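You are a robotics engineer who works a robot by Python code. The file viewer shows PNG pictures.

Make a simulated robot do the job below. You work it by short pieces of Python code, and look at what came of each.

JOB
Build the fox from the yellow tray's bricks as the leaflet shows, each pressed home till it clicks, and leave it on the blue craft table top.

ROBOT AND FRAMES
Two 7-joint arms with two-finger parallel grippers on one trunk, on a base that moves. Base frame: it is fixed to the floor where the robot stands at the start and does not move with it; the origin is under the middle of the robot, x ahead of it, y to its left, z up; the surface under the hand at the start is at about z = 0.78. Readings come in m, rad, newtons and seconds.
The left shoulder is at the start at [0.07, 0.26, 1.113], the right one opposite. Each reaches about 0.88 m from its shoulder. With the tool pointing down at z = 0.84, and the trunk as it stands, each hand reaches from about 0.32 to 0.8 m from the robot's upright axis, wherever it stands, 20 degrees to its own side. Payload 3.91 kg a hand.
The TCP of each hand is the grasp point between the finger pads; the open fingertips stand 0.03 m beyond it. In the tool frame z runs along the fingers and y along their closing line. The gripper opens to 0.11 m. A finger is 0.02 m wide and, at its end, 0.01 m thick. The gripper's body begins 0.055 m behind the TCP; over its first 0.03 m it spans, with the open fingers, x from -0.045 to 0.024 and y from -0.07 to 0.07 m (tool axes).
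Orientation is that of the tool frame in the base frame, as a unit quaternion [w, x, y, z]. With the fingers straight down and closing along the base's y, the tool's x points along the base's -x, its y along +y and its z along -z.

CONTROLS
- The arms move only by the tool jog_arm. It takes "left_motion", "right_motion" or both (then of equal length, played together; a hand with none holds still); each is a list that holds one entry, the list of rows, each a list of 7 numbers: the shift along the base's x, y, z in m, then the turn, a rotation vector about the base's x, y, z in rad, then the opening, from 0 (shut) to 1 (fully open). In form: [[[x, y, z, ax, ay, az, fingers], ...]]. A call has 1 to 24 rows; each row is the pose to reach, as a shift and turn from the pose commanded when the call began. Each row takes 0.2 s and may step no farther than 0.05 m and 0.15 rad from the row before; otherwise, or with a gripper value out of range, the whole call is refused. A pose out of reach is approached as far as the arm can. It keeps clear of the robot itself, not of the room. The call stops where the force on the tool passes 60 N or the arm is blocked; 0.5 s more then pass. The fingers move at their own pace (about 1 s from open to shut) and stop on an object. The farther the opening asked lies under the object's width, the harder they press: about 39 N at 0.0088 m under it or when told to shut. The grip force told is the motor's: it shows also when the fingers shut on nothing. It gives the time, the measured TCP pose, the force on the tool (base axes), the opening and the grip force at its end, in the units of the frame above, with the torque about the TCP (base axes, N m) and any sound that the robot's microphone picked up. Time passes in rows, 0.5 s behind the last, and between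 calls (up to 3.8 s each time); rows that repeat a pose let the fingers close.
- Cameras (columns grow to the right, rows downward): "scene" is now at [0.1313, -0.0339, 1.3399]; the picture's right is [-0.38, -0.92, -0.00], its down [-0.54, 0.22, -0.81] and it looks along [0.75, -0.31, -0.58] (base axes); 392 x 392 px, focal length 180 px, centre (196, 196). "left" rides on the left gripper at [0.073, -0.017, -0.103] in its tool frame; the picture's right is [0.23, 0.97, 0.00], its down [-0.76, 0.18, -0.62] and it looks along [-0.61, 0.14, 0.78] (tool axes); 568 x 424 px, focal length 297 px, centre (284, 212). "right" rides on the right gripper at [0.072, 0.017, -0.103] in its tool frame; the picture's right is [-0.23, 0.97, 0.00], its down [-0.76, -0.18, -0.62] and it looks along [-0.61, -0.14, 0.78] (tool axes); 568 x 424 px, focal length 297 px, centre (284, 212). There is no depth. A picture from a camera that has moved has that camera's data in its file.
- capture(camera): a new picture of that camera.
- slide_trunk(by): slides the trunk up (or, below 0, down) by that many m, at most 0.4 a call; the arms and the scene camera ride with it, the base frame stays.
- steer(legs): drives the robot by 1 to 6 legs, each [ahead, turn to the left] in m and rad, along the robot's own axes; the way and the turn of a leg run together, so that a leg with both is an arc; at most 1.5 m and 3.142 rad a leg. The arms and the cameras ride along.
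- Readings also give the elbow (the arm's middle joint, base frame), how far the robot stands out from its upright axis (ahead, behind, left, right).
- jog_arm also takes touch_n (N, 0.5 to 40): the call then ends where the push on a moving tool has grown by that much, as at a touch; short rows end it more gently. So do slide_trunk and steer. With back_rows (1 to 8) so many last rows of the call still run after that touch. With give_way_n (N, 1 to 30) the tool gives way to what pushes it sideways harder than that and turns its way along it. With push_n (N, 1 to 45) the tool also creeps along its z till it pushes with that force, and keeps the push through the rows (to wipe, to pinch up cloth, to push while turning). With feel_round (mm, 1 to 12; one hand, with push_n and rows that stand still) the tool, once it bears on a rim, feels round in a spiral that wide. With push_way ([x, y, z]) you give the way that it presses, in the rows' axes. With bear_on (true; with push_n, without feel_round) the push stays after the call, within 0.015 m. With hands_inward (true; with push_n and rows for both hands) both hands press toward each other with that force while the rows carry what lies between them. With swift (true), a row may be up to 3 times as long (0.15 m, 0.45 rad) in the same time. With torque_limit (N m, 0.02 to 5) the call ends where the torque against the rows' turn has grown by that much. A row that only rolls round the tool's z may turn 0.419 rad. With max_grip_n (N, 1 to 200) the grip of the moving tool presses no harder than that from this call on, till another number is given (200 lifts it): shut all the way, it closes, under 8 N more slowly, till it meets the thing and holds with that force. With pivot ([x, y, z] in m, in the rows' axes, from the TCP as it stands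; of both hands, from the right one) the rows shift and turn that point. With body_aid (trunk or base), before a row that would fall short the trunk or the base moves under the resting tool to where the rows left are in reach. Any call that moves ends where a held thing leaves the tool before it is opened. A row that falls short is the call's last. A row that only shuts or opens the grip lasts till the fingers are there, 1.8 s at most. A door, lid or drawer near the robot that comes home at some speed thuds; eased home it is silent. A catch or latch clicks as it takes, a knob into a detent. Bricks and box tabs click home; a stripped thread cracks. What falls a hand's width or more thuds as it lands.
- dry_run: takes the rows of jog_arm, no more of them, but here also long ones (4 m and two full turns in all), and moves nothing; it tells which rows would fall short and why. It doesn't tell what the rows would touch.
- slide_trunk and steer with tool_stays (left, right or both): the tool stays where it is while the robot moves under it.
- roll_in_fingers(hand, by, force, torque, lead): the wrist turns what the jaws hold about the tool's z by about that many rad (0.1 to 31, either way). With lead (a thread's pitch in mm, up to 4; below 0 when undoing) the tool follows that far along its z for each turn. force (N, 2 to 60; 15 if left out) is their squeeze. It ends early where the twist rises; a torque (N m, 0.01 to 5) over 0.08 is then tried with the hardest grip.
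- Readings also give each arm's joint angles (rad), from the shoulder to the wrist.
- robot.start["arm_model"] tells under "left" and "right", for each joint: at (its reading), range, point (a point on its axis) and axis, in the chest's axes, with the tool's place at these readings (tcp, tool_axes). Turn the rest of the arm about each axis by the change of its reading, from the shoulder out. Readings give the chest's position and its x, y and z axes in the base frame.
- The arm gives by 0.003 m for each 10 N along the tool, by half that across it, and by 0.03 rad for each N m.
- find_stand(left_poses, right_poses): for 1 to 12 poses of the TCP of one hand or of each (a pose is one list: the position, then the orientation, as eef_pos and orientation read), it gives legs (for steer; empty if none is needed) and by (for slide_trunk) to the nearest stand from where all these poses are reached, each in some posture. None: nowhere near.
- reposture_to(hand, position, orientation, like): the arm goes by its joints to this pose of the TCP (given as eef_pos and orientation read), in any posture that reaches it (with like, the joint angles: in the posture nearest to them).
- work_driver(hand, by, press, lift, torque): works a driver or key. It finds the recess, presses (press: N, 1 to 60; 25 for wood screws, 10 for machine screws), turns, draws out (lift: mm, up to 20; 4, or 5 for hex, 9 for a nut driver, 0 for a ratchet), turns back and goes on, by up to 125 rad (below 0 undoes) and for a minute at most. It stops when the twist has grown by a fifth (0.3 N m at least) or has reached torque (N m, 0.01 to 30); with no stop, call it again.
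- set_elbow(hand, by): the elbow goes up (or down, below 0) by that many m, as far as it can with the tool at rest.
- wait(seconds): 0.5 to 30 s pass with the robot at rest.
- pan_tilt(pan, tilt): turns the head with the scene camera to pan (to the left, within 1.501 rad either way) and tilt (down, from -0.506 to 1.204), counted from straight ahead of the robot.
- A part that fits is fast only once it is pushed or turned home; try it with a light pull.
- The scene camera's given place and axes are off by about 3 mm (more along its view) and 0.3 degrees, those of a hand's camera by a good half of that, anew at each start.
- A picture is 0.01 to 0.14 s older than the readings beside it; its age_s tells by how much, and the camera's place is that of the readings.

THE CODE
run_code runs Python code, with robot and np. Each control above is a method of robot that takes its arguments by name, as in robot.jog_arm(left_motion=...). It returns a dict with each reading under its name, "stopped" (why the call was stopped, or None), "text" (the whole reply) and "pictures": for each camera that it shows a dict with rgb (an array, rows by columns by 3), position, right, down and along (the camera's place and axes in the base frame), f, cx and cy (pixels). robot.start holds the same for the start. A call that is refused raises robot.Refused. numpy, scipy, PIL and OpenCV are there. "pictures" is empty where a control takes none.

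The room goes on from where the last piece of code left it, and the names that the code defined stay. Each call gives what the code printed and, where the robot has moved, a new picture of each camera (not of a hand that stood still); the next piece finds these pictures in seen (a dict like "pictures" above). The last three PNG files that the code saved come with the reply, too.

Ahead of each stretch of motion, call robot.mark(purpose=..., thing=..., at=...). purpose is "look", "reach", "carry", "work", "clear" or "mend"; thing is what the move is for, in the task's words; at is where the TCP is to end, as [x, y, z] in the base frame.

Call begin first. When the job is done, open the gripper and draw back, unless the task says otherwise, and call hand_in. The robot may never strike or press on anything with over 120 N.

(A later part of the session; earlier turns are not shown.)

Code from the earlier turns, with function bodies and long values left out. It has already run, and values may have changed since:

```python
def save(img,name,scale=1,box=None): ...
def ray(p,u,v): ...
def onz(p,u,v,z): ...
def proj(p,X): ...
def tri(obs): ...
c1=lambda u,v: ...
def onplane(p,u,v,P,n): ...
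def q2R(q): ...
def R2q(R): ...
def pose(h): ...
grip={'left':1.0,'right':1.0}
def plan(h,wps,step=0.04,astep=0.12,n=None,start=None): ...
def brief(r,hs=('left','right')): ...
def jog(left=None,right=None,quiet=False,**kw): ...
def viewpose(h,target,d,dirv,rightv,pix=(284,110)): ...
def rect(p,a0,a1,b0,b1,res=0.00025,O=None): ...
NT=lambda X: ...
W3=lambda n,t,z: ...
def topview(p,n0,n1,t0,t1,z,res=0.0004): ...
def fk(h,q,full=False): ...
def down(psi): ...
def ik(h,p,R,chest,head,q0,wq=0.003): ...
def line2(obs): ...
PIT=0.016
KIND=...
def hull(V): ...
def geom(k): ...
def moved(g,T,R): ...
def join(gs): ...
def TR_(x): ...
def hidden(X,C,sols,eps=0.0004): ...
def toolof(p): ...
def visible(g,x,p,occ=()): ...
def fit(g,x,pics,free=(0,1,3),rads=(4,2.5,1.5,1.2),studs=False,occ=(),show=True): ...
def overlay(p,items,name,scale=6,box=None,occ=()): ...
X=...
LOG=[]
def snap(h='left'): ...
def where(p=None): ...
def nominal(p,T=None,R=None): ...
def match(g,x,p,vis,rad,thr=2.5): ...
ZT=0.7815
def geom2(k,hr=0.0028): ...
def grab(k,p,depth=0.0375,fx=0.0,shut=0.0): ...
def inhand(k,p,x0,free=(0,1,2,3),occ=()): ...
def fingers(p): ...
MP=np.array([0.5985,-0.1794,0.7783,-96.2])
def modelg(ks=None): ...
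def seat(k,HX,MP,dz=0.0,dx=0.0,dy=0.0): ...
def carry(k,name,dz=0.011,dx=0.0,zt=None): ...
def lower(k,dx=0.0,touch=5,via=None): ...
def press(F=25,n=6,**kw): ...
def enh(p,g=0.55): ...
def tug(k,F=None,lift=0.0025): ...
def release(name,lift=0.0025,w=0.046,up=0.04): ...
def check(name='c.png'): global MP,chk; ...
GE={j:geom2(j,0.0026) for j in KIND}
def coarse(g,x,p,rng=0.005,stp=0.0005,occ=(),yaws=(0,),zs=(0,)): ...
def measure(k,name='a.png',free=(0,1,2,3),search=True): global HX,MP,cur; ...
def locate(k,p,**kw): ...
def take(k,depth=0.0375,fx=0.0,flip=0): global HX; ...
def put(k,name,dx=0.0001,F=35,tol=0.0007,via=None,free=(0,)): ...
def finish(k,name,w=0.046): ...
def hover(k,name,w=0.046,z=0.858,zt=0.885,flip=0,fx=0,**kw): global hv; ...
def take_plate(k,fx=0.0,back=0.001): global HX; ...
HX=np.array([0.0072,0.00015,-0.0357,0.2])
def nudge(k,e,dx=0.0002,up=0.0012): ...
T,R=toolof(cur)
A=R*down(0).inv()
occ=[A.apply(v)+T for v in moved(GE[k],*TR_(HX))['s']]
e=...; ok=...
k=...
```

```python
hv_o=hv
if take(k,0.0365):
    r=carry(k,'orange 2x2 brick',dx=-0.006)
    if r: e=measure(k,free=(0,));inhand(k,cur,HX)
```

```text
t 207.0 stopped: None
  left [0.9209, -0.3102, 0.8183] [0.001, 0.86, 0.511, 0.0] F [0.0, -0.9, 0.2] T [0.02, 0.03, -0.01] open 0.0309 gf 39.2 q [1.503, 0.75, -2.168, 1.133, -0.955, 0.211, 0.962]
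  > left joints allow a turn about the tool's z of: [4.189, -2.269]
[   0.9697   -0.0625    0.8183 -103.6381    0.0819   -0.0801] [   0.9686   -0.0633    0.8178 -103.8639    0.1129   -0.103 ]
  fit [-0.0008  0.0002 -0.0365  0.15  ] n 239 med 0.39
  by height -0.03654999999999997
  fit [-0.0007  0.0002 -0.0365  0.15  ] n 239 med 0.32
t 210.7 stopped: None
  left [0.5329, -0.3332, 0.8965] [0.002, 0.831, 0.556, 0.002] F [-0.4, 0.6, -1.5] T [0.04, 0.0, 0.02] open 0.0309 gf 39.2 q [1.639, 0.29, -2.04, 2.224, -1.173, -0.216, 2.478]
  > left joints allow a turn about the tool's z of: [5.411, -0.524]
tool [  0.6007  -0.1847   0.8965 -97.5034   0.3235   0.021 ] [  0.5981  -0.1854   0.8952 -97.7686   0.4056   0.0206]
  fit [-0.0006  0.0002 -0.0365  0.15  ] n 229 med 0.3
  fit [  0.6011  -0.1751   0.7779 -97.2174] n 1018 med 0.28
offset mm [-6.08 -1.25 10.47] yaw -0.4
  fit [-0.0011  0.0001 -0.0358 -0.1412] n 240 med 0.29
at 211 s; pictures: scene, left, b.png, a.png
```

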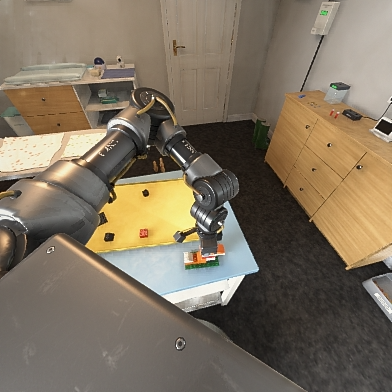

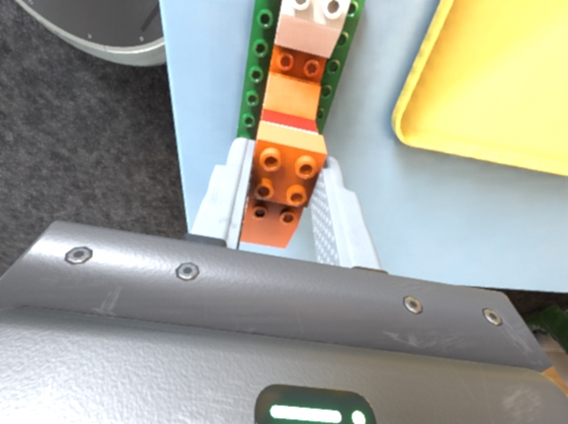

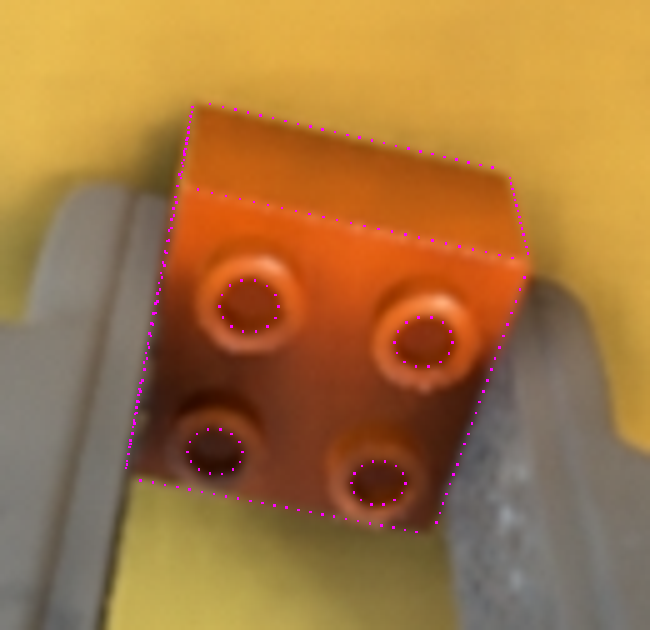

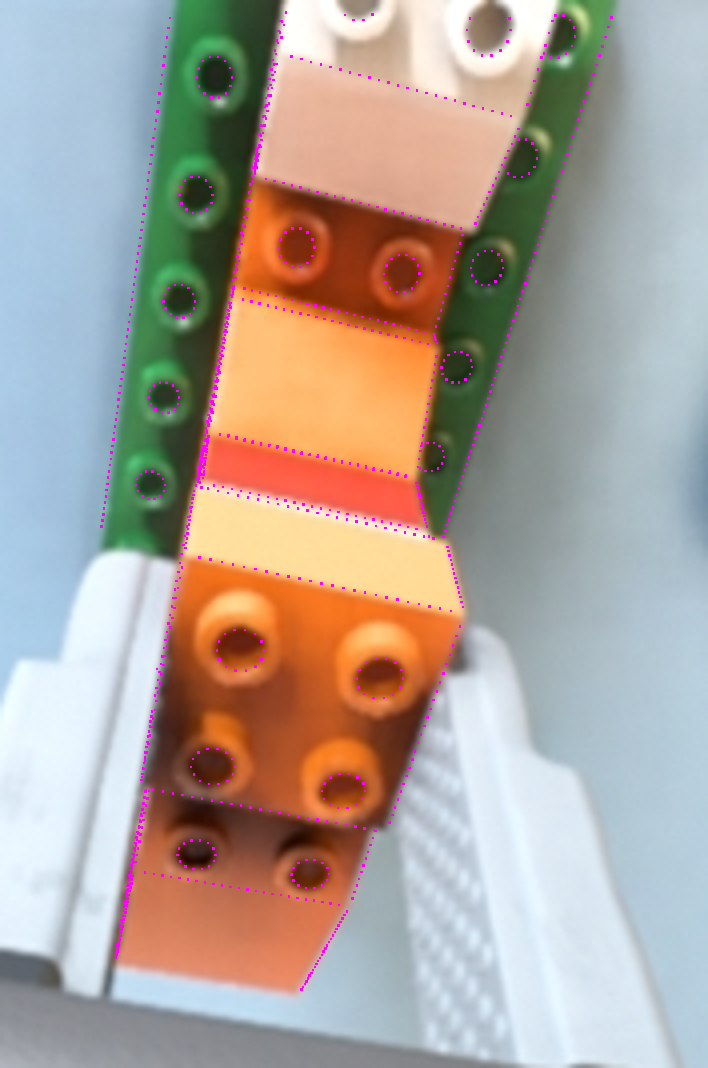

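```python
HX=np.array([-0.0009,0.00015,-0.0361,0.05])
ok=put(k,'orange 2x2 brick',dx=0.0003)
```

```text
t 213.3 stopped: stopped in row 11 (left hand): the force on the tool changed by as much as was asked; the commanded pose now lies on the row's line, as far along as the tool got
  left [0.5303, -0.3419, 0.8866] [-0.002, 0.829, 0.56, 0.0] F [-0.7, 0.7, -0.5] T [0.02, 0.01, -0.04] open 0.0309 gf 38.9 q [1.618, 0.284, -2.039, 2.178, -1.166, -0.211, 2.45]
  > left joints allow a turn about the tool's z of: [5.411, -0.524]
  > stopped in row 11 (left hand): the force on the tool changed by as much as was asked; the commanded pose now lies on the row's line, as far along as the tool got
tool [  0.6005  -0.1938   0.8866 -96.9956  -0.1728   0.1504] [  0.5988  -0.1942   0.8872 -97.2191  -0.0038   0.1913]
  fit [-0.0008  0.0001 -0.0361  0.05  ] n 235 med 0.3
  fit [  0.6014  -0.1772   0.7782 -97.2895] n 1192 med 0.2
offset mm [ 0.3  -0.21  2.41] yaw 0.12
t 214.9 stopped: None
  left [0.5307, -0.3414, 0.8851] [0.002, 0.829, 0.559, 0.002] F [1.9, 0.7, 32.6] T [0.11, -0.07, 0.01] open 0.0309 gf 39.2 q [1.606, 0.286, -2.039, 2.168, -1.166, -0.223, 2.438]
  > left_mean force: [1.74, 0.33, 25.59]
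  > right_mean force: [-0.11, -0.15, 0.0]
  > left joints allow a turn about the tool's z of: [5.411, -0.524]
  > heard: click
tool [  0.6007  -0.1932   0.8851 -97.0902   0.3234   0.0221] [  0.5989  -0.1941   0.884  -97.2823   0.1227  -0.0273]
  fit [-0.0008  0.0001 -0.0358  0.05  ] n 233 med 0.37
  fit [  0.6014  -0.1772   0.7779 -97.2384] n 1185 med 0.21
offset mm [ 0.29 -0.13 -0.15] yaw 0.01
at 215 s; pictures: scene, left, a.png, b.png
```

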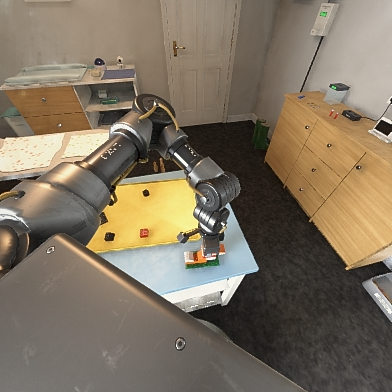

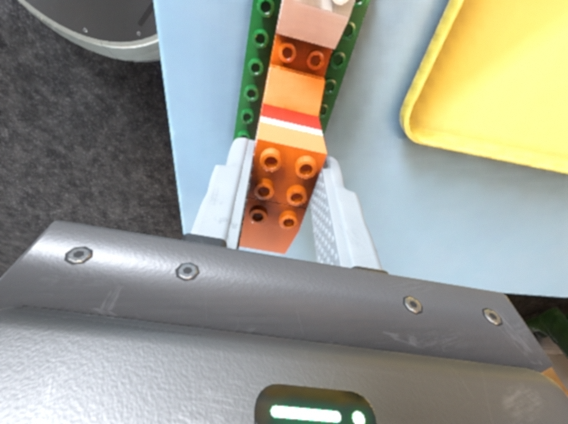

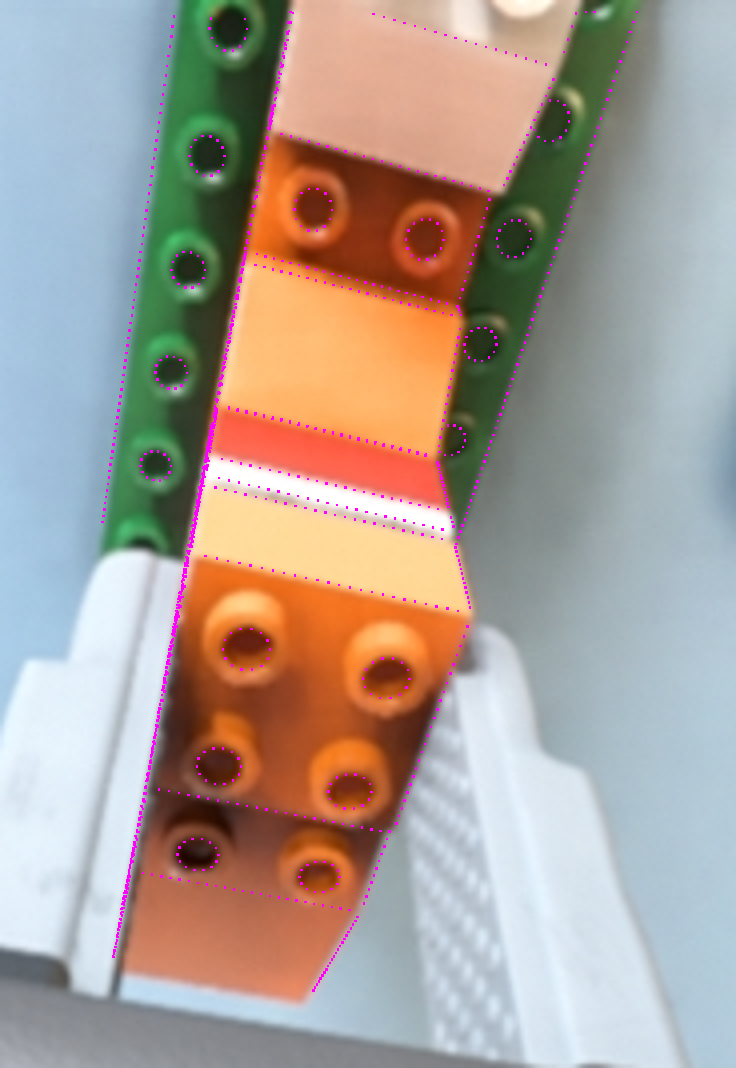

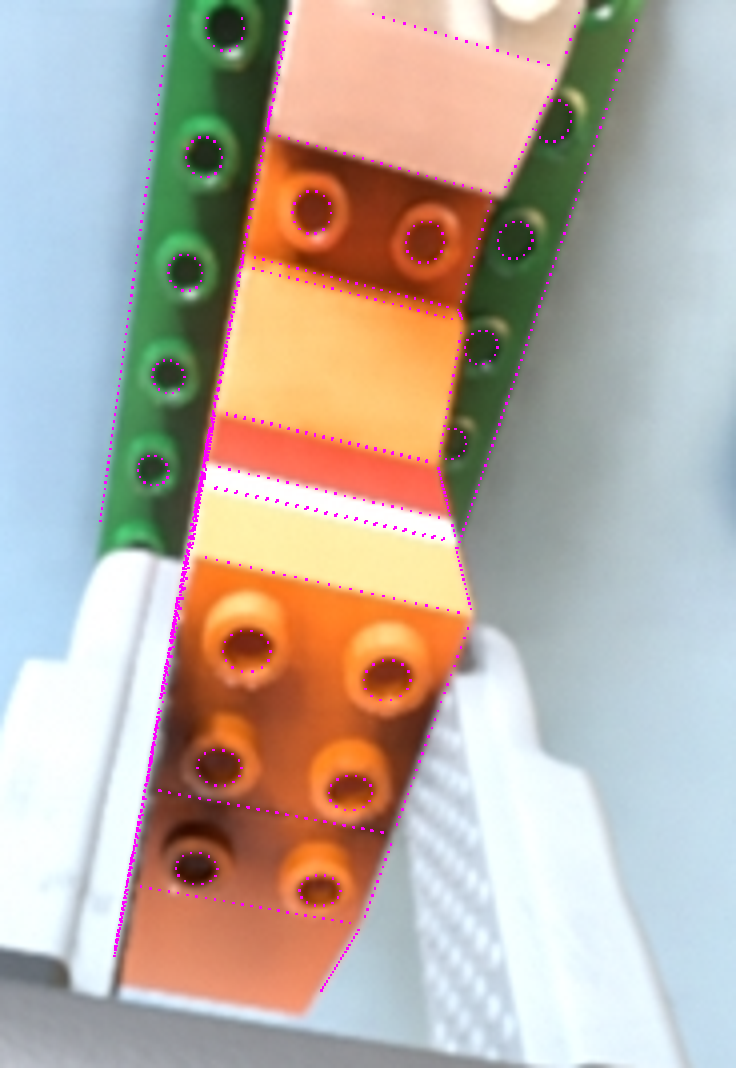

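```python
if ok and finish(k,'orange 2x2 brick'):
    k='bpl';X[k][:2]=[0.879,0.226];hover(k,'black 4x4 plate',w=0.078,fx=0.007,z=0.852,zt=0.885)
```

```text
t 215.8 stopped: None
  left [0.5295, -0.3407, 0.8869] [-0.001, 0.829, 0.559, 0.0] F [-0.7, 0.4, -0.5] T [-0.03, 0.0, 0.02] open 0.0309 gf 38.7 q [1.613, 0.286, -2.033, 2.18, -1.171, -0.215, 2.452]
  > left joints allow a turn about the tool's z of: [5.411, -0.524]
tool [  0.5994  -0.1928   0.8869 -97.0904  -0.0864   0.0753] [  0.5988  -0.1923   0.8862 -97.1585  -0.0667   0.1979]
  fit [-0.0008  0.0001 -0.0359  0.05  ] n 235 med 0.4
  fit [  0.601   -0.1751   0.7802 -97.01  ] n 1261 med 0.21
offset mm [ 0.4  -0.01 -0.25] yaw -0.1
t 217.4 stopped: None
  left [0.5302, -0.3402, 0.928] [-0.001, 0.829, 0.559, 0.0] F [0.3, 0.1, 0.0] T [0.01, -0.02, -0.02] open 0.0456 gf 0.1 q [1.698, 0.3, -1.979, 2.246, -1.203, -0.127, 2.508]
  > left joints allow a turn about the tool's z of: [5.411, -0.349]
  fit [  0.6005  -0.1752   0.7791 -97.4688] n 1182 med 0.18
t 220.9 stopped: None
  left [0.9084, -0.015, 0.8511] [-0.001, 0.661, 0.751, 0.0] F [0.4, -0.2, -0.1] T [-0.01, -0.01, 0.0] open 0.0789 gf 0.1 q [1.642, 1.543, -2.15, 1.688, -1.066, -0.054, 1.255]
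  > left joints allow a turn about the tool's z of: [4.189, -1.745]
[  0.8816   0.2195   0.8511 -67.7804  -0.1026   0.051 ] [  0.8796   0.2191   0.8509 -67.8586  -0.1593  -0.0222] [0.2111, -0.0988, 1.2475] [0.7355 0.3598 1.2318]
  fit [  0.8779   0.2244   0.7818 -68.1029] n 477 med 0.2
  fit [  0.8779   0.2244   0.7816 -68.0694] n 477 med 0.21
at 221 s; pictures: scene, left, b.png, c.png, a.png
```

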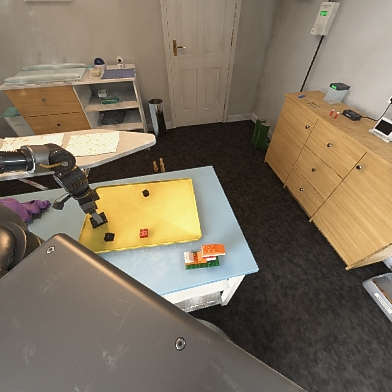

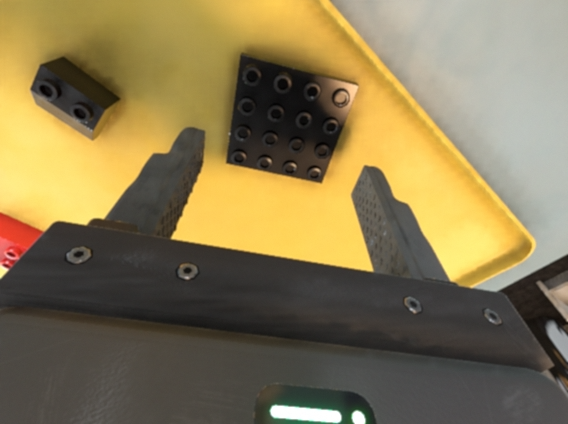

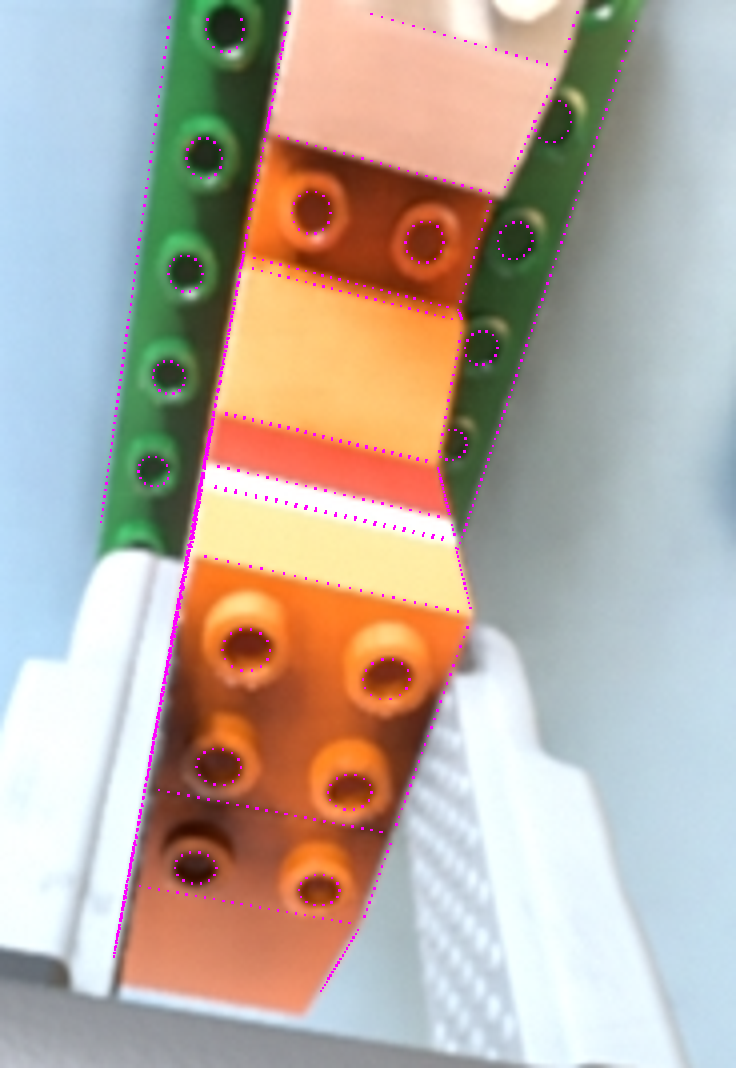

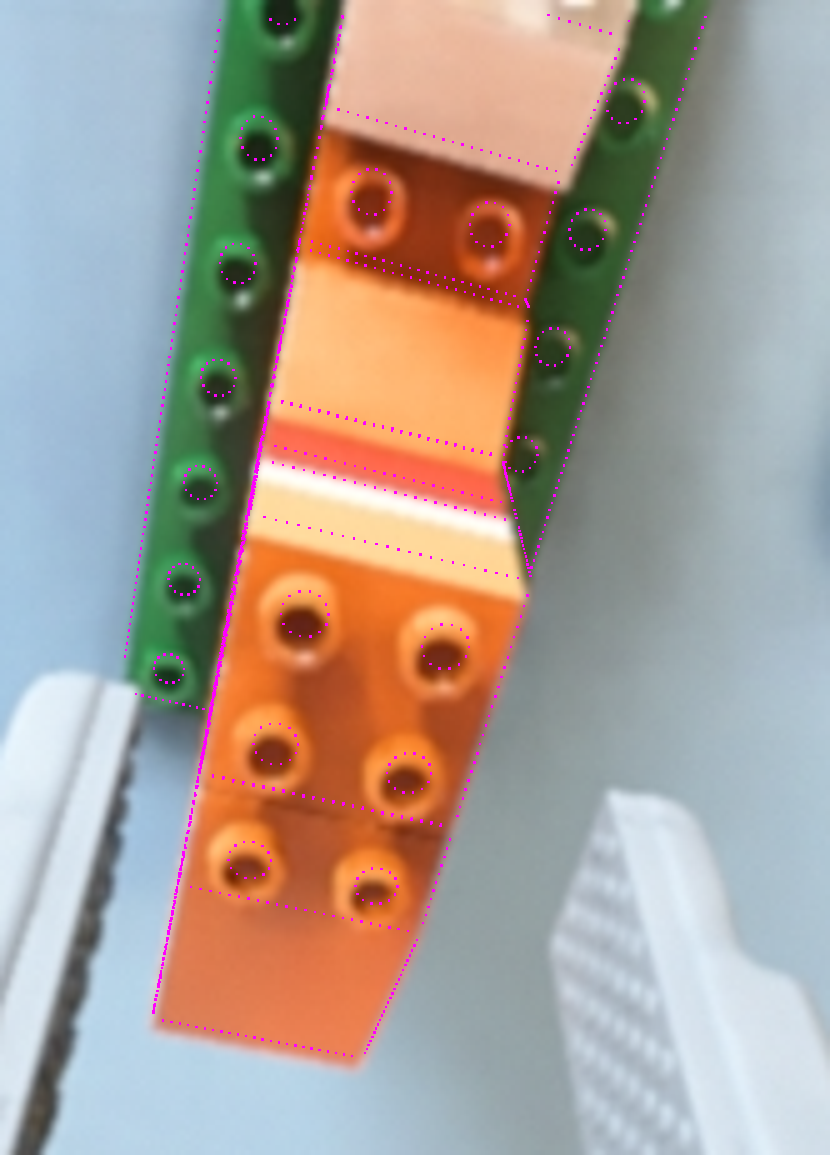

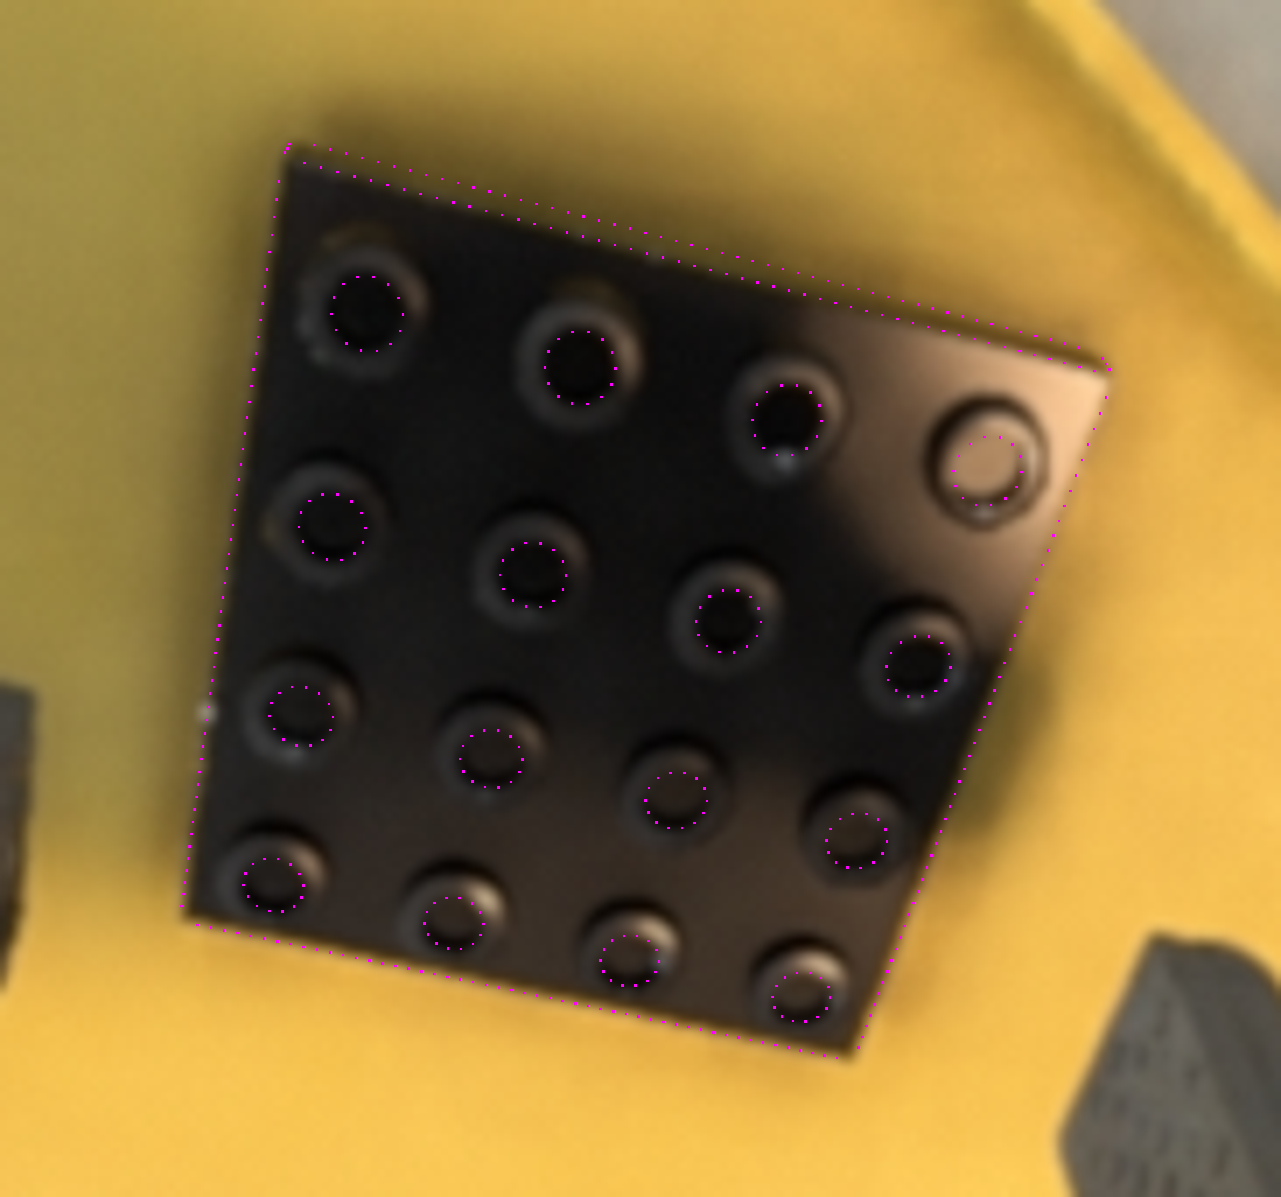

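```python
def check(name='c.png',p=None):
    global MP,chk
    chk=p=p or snap();mg=modelg();MP=coarse(mg,MP,p,0.004,zs=(-0.001,0,0.001));MP=fit(mg,MP,[p],free=(0,1,2,3),studs=True,rads=(2,1.5,1.2));overlay(p,[(mg,MP)],name,5)
check(p=chk)
def take_plate(k,fx=0.0,back=0.001):
    global HX
    x=X[k];R=down(x[3]);c=W3(*x[:3])+R.apply([0.0005-fx,-0.0003,0]);w=KIND[k][1]*PIT
    rows=plan('left',[(c+[0,0,0.055],R),(c+[0,0,0.038],R)],step=0.006,start=toolof(hv));a=rows[-1]
    for i in range(1,8): rows.append([a[0],a[1],a[2]-0.0015*i]+a[3:])
    a=rows[-1];rows.append([a[0],a[1],a[2]+back]+a[3:])
    r=jog(left=rows,touch_n=3,back_rows=1)
    r=jog(left=[[0,0,0,0,0,0,(w-0.012)/0.11]]);p=snap();print(where(),where(p))
    HX=coarse(GE[k],[0.0005-fx,0.00025,-0.033,0],nominal(p),0.003,zs=(-0.002,-0.001,0,0.001))
    HX=inhand(k,p,HX);overlay(nominal(p),[(GE[k],HX)],'b.png',5)
    return abs(r['left_opening']-(w-0.002))<0.0015 and r['stopped'] is None
if take_plate(k,fx=0.007,back=0.0006):
    r=carry(k,'black 4x4 plate')
    if r: e=measure(k,free=(0,2));inhand(k,cur,np.r_[HX,0,0],range(6))
```

```text
fit [  0.6002  -0.1771   0.7793 -97.5328] n 1642 med 0.2
t 224.6 stopped: None
  left [0.9093, -0.0154, 0.8142] [-0.001, 0.661, 0.751, 0.001] F [0.1, -0.2, 0.7] T [-0.01, 0.01, 0.03] open 0.0789 gf 0.1 q [1.532, 1.48, -2.197, 1.637, -0.909, -0.044, 1.265]
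  > left joints allow a turn about the tool's z of: [4.189, -1.745]
  > a touch in row 13; it went on from row 15
t 225.4 stopped: None
  left [0.9094, -0.0154, 0.8141] [-0.001, 0.661, 0.751, 0.0] F [0.1, 0.1, 0.8] T [0.02, 0.01, -0.04] open 0.0628 gf 38.8 q [1.532, 1.48, -2.197, 1.635, -0.909, -0.042, 1.265]
  > left_mean force: [0.16, 0.01, 0.04]
  > right_mean force: [0.0, -0.19, -0.26]
  > left joints allow a turn about the tool's z of: [4.189, -1.745]
[  0.8827   0.2193   0.8141 -67.7804  -0.1026   0.051 ] [  0.8821   0.2177   0.8139 -67.8604  -0.0377   0.0263]
  fit [-0.0075  0.0004 -0.0327 -0.1165] n 432 med 0.26
t 229.8 stopped: None
  left [0.5231, -0.3491, 0.9137] [0.003, 0.832, 0.554, -0.002] F [0.2, -0.7, -0.5] T [0.02, -0.02, -0.02] open 0.0628 gf 38.9 q [1.665, 0.271, -1.997, 2.204, -1.187, -0.164, 2.482]
  > left joints allow a turn about the tool's z of: [5.411, -0.524]
tool [  0.5954  -0.2026   0.9137 -97.7584   0.1062  -0.3995] [  0.5934  -0.2027   0.9139 -97.9133   0.133   -0.4697]
  fit [-0.0074  0.0004 -0.0329 -0.1165] n 421 med 0.19
  fit [  0.5994  -0.1783   0.78   -97.6163] n 503 med 0.22
offset mm [ 1.74 -2.22 11.45] yaw -0.41
  fit [-0.0074  0.0004 -0.033   0.1111  0.6411 -0.2815] n 429 med 0.17
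at 230 s; pictures: scene, left, c.png, b.png, a.png
```

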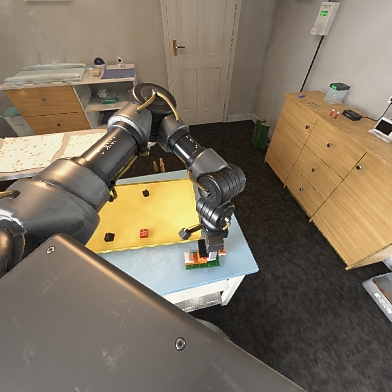

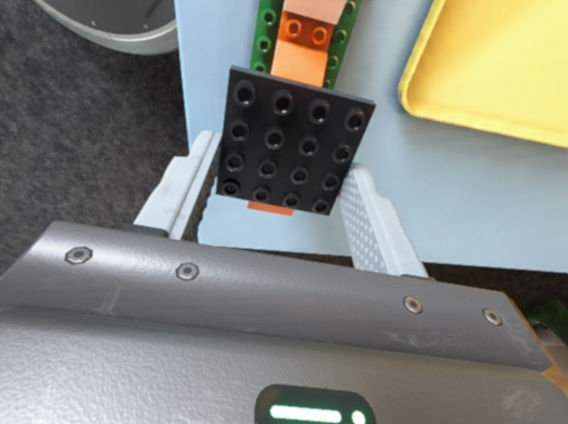

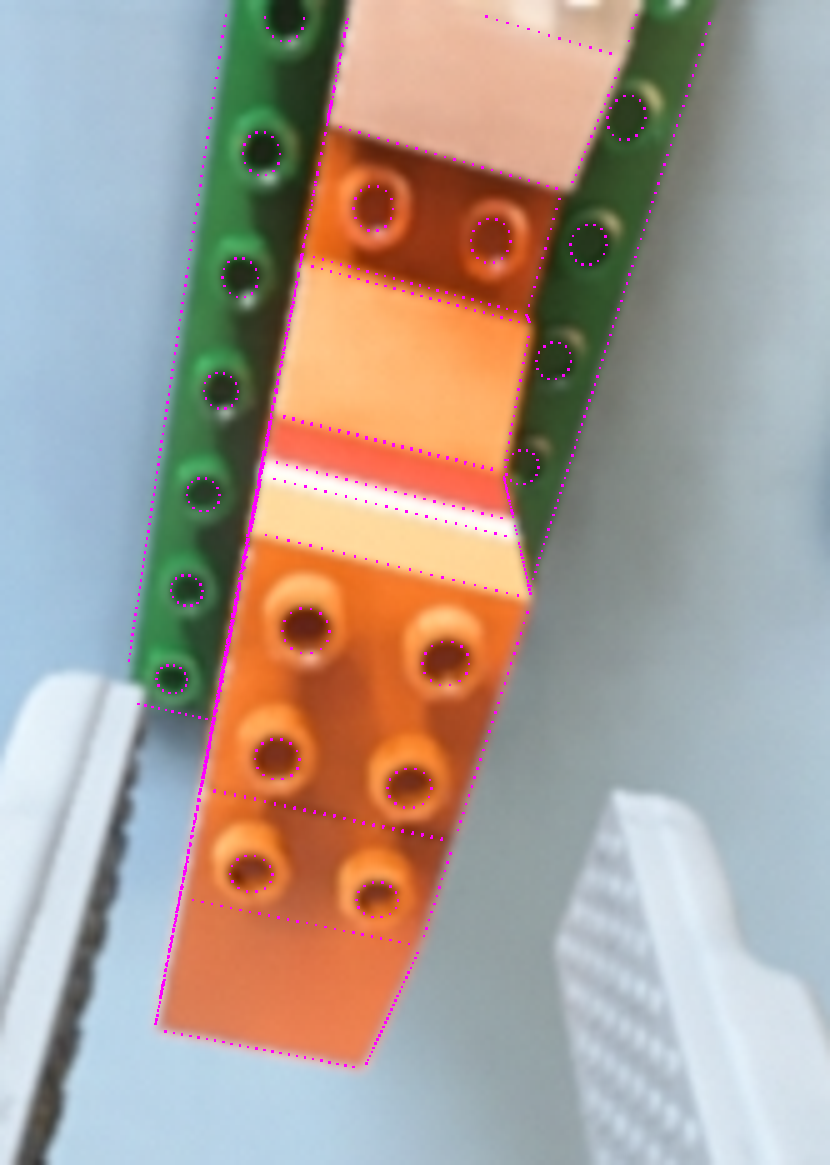

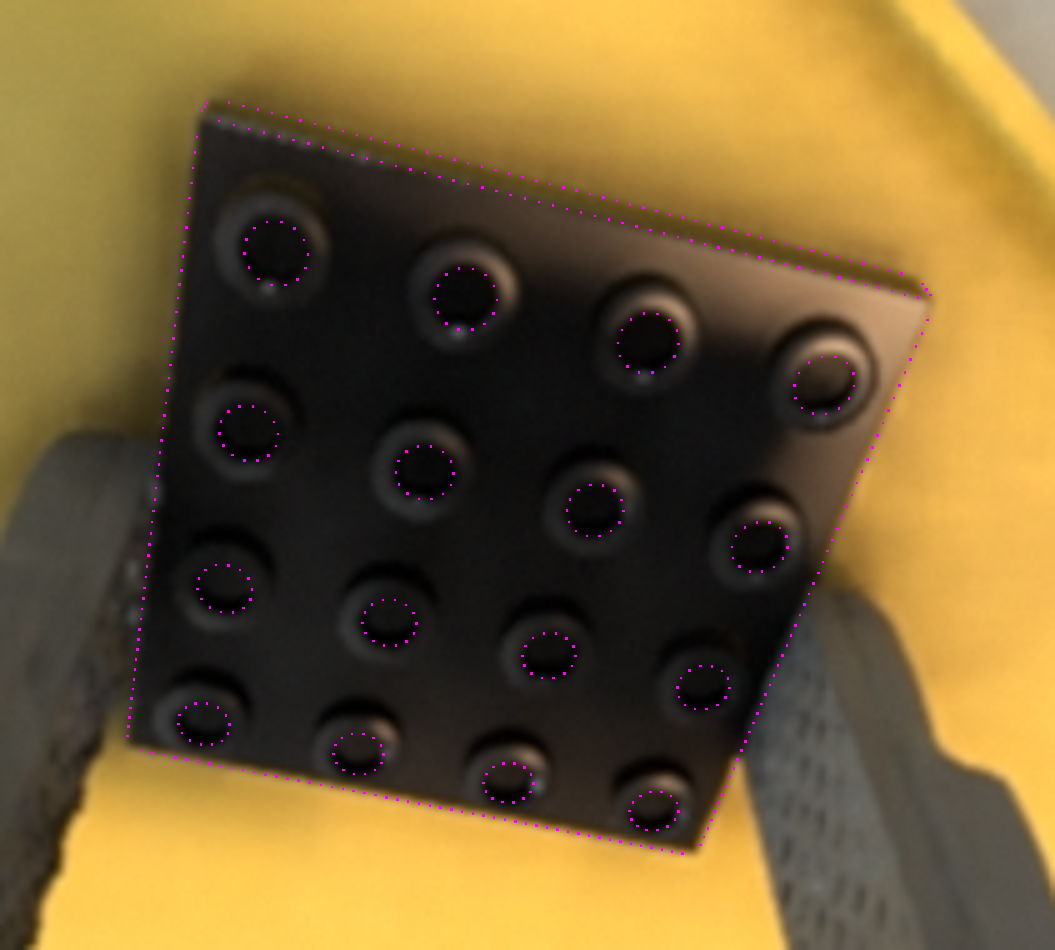

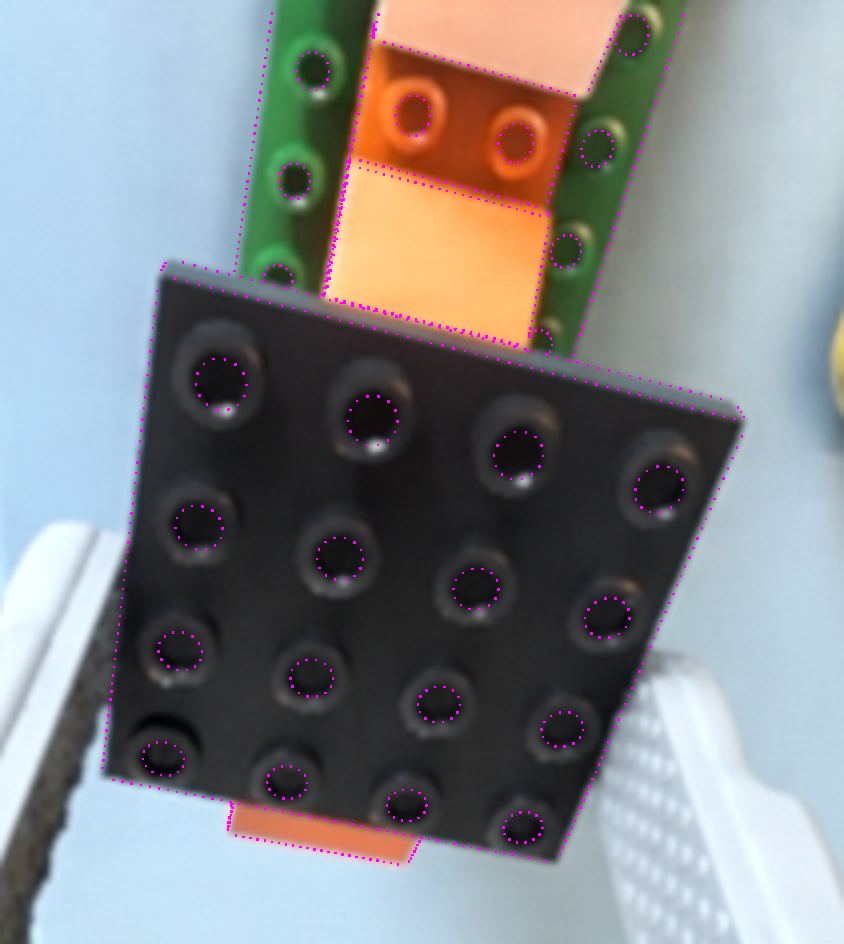

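```python
HX[3]=0.0;HX[1]=0.0003
ok=put(k,'black 4x4 plate',dx=0.0003,F=35)
```

```text
t 232.4 stopped: stopped in row 10 (left hand): the force on the tool changed by as much as was asked; the commanded pose now lies on the row's line, as far along as the tool got
  left [0.527, -0.3495, 0.9039] [0.001, 0.83, 0.558, 0.002] F [0.7, 0.4, 1.8] T [-0.03, -0.02, -0.02] open 0.0628 gf 38.6 q [1.644, 0.271, -2.007, 2.182, -1.187, -0.176, 2.47]
  > left joints allow a turn about the tool's z of: [5.411, -0.524]
  > stopped in row 10 (left hand): the force on the tool changed by as much as was asked; the commanded pose now lies on the row's line, as far along as the tool got
tool [  0.5992  -0.202    0.9039 -97.2492   0.2371   0.0971] [  0.5973  -0.201    0.9026 -97.4941   0.2102   0.0771]
  fit [-0.0074  0.0003 -0.0329  0.    ] n 422 med 0.2
  fit [  0.6009  -0.1774   0.778  -97.3451] n 478 med 0.2
offset mm [ 0.36 -0.1   2.17] yaw -0.15
t 234.1 stopped: None
  left [0.5266, -0.3485, 0.8988] [0.006, 0.83, 0.557, 0.001] F [2.4, 1.7, 32.4] T [0.0, -0.06, -0.01] open 0.0628 gf 39.2 q [1.628, 0.271, -2.011, 2.171, -1.189, -0.195, 2.457]
  > left_mean force: [1.73, 0.43, 25.41]
  > right_mean force: [0.14, 0.03, -0.06]
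  > left joints allow a turn about the tool's z of: [5.411, -0.524]
  > heard: click
tool [  0.5986  -0.2011   0.8988 -97.3462   0.593   -0.3669] [  0.5968  -0.2018   0.8982 -97.4556   0.6484  -0.2046]
  fit [-0.0074  0.0003 -0.0312  0.    ] n 434 med 0.2
  fit [  0.6006  -0.1782   0.7785 -97.2943] n 480 med 0.2
offset mm [ 0.52 -0.1  -1.24] yaw -0.16
at 234 s; pictures: scene, left, a.png, b.png
```

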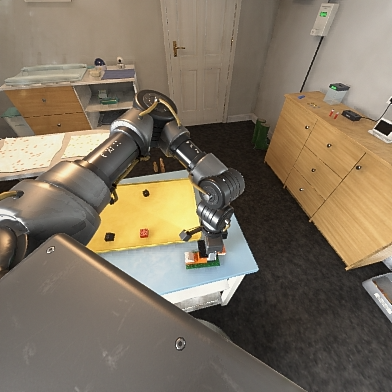

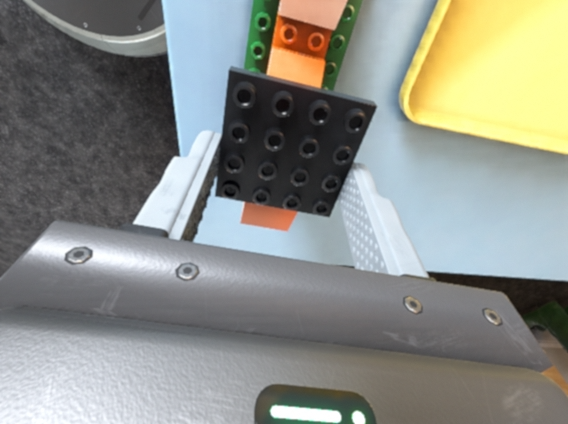

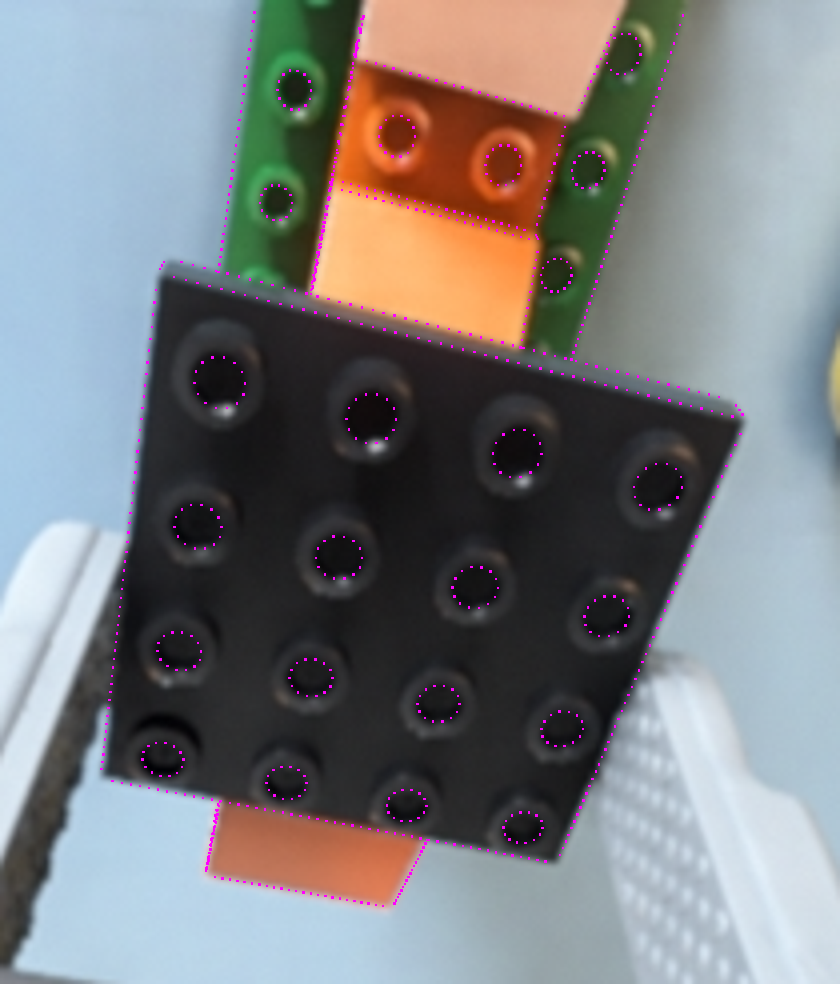

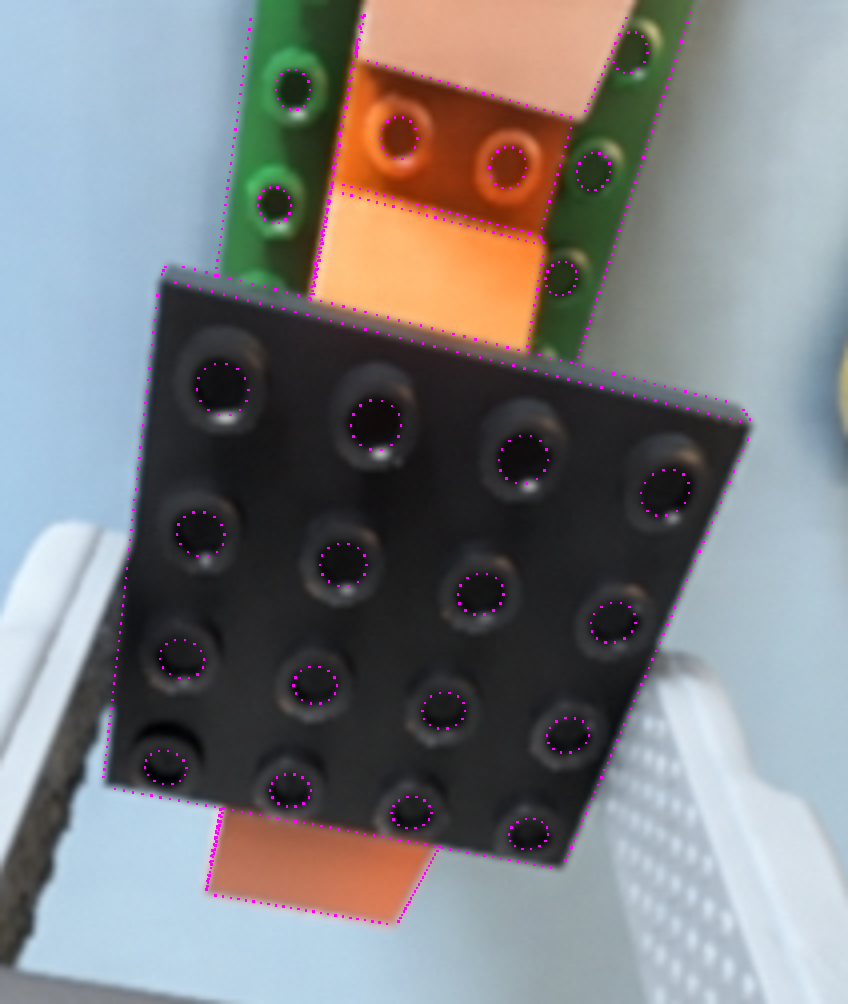

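```python
if ok and finish(k,'black 4x4 plate',w=0.078):
    k='rnd';X[k]=np.array([0.987,0.012,ZT,-58.]);locate(k,hv_o,yaws=np.arange(-12,13,2));overlay(hv_o,[(GE[k],X[k])],'b.png',7)
    hover(k,'round black brick',zt=0.89,yaws=np.arange(-10,11,1))
```

```text
t 235.0 stopped: None
  left [0.5269, -0.3479, 0.9016] [0.0, 0.83, 0.558, 0.002] F [-0.9, -0.3, -1.3] T [-0.03, 0.01, 0.03] open 0.0628 gf 39.1 q [1.635, 0.274, -2.005, 2.18, -1.192, -0.182, 2.464]
  > left joints allow a turn about the tool's z of: [5.411, -0.524]
tool [  0.5987  -0.2005   0.9016 -97.2492   0.1508   0.1725] [  0.597   -0.2006   0.9005 -97.4675   0.2513   0.0761]
  fit [-0.0074  0.0003 -0.0313  0.    ] n 427 med 0.2
  fit [  0.6003  -0.1767   0.7808 -97.1315] n 479 med 0.18
offset mm [ 0.66  0.19 -1.14] yaw -0.34
t 236.6 stopped: None
  left [0.5276, -0.3466, 0.9421] [-0.001, 0.83, 0.558, 0.0] F [0.4, 0.1, 0.1] T [-0.02, 0.02, 0.02] open 0.0778 gf 0.0 q [1.719, 0.29, -1.948, 2.239, -1.22, -0.087, 2.515]
  > left joints allow a turn about the tool's z of: [5.411, -0.349]
  fit [  0.6014  -0.1773   0.7787 -96.8498] n 896 med 0.21
  fit [  0.9847   0.0117   0.784  -60.0587] n 43 med 0.15
  fit [  0.9848   0.0115   0.7828 -59.9197] n 43 med 0.15
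t 239.7 stopped: None
  left [0.9546, -0.2432, 0.8576] [0.0, 0.607, 0.795, 0.0] F [-0.1, -0.7, -0.1] T [0.0, 0.03, -0.01] open 0.0454 gf 0.0 q [1.58, 0.923, -2.159, 1.216, -1.021, 0.197, 1.606]
  > left joints allow a turn about the tool's z of: [4.712, -1.571]
[  0.985    0.0109   0.8576 -59.7995   0.       0.    ] [  0.9846   0.0094   0.8565 -60.1279   0.0281   0.0461] [0.2101, -0.0977, 1.2521] [0.8318 0.1549 1.2364]
  fit [  0.9877   0.0098   0.7789 -59.9637] n 133 med 0.19
  fit [  0.9873   0.0102   0.7802 -60.3133] n 130 med 0.22
at 240 s; pictures: scene, left, c.png, b.png, a.png
```

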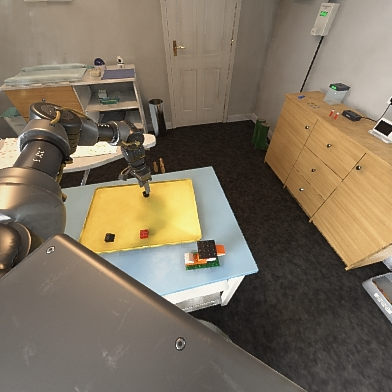

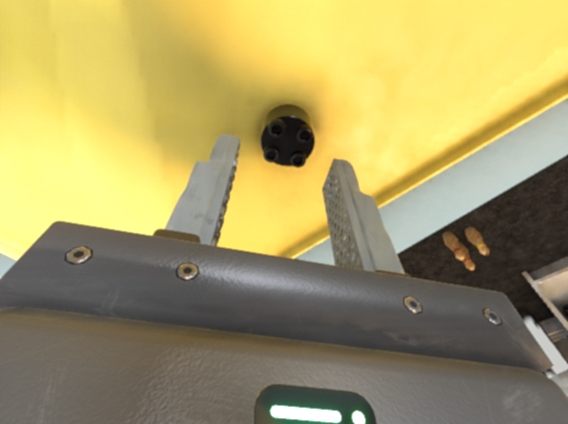

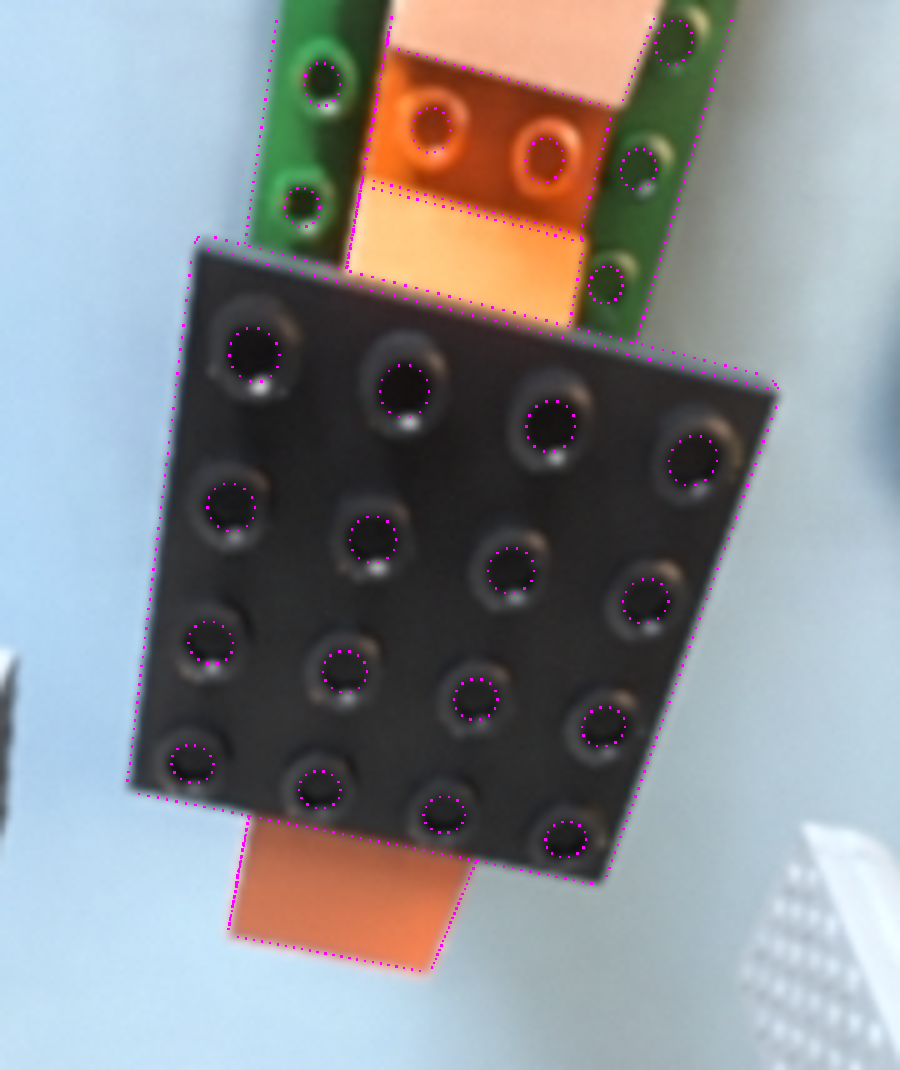

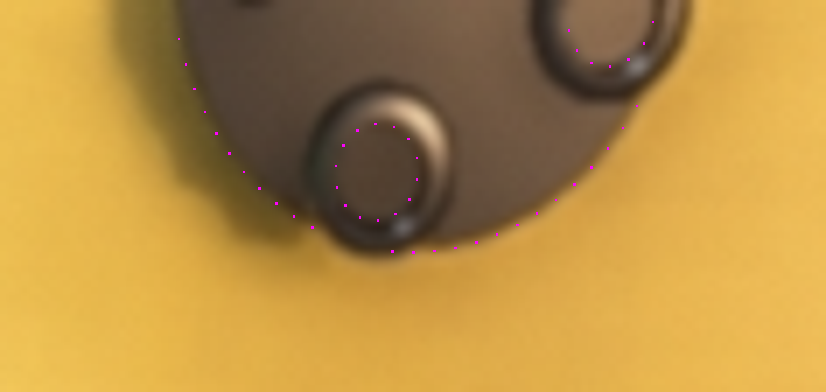

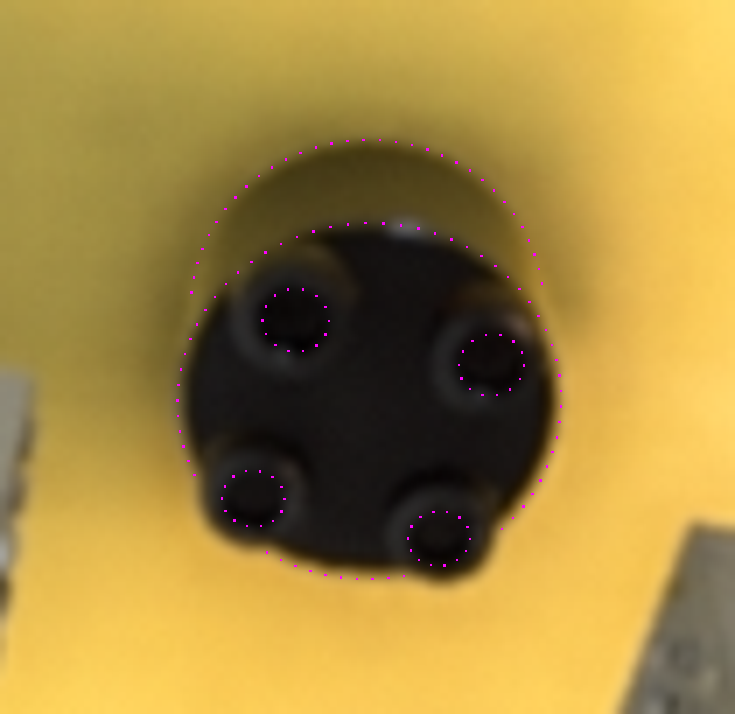

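```python
okk=take(k,0.040);print(okk)
p=LOG[-1];q=nominal(enh(p,0.6))
x=coarse(GE[k],HX,q,0.001,yaws=np.arange(-8,8.1,1));x=fit(GE[k],x,[q],free=(0,1,3),studs=True,rads=(1.5,1.2));overlay(q,[(GE[k],x)],'a.png',9)
```

```text
t 241.4 stopped: None
  left [0.9549, -0.2426, 0.8221] [0.0, 0.607, 0.795, 0.0] F [-0.5, 0.0, 0.1] T [-0.02, -0.02, 0.02] open 0.0301 gf 39.3 q [1.485, 0.89, -2.147, 1.141, -0.953, 0.201, 1.592]
  > left joints allow a turn about the tool's z of: [4.712, -1.571]
[  0.9852   0.0115   0.8221 -59.7995   0.       0.    ] [  0.9852   0.0114   0.8205 -60.1086   0.019    0.0162]
  fit [ 0.0006  0.0002 -0.0402  0.15  ] n 122 med 0.34
  by height -0.03980000000000006
  fit [ 0.0006  0.0002 -0.0401  0.15  ] n 121 med 0.35
True
  fit [ 0.0007  0.0003 -0.0401  1.18  ] n 124 med 0.36
at 241 s; pictures: scene, left, b.png, a.png
```

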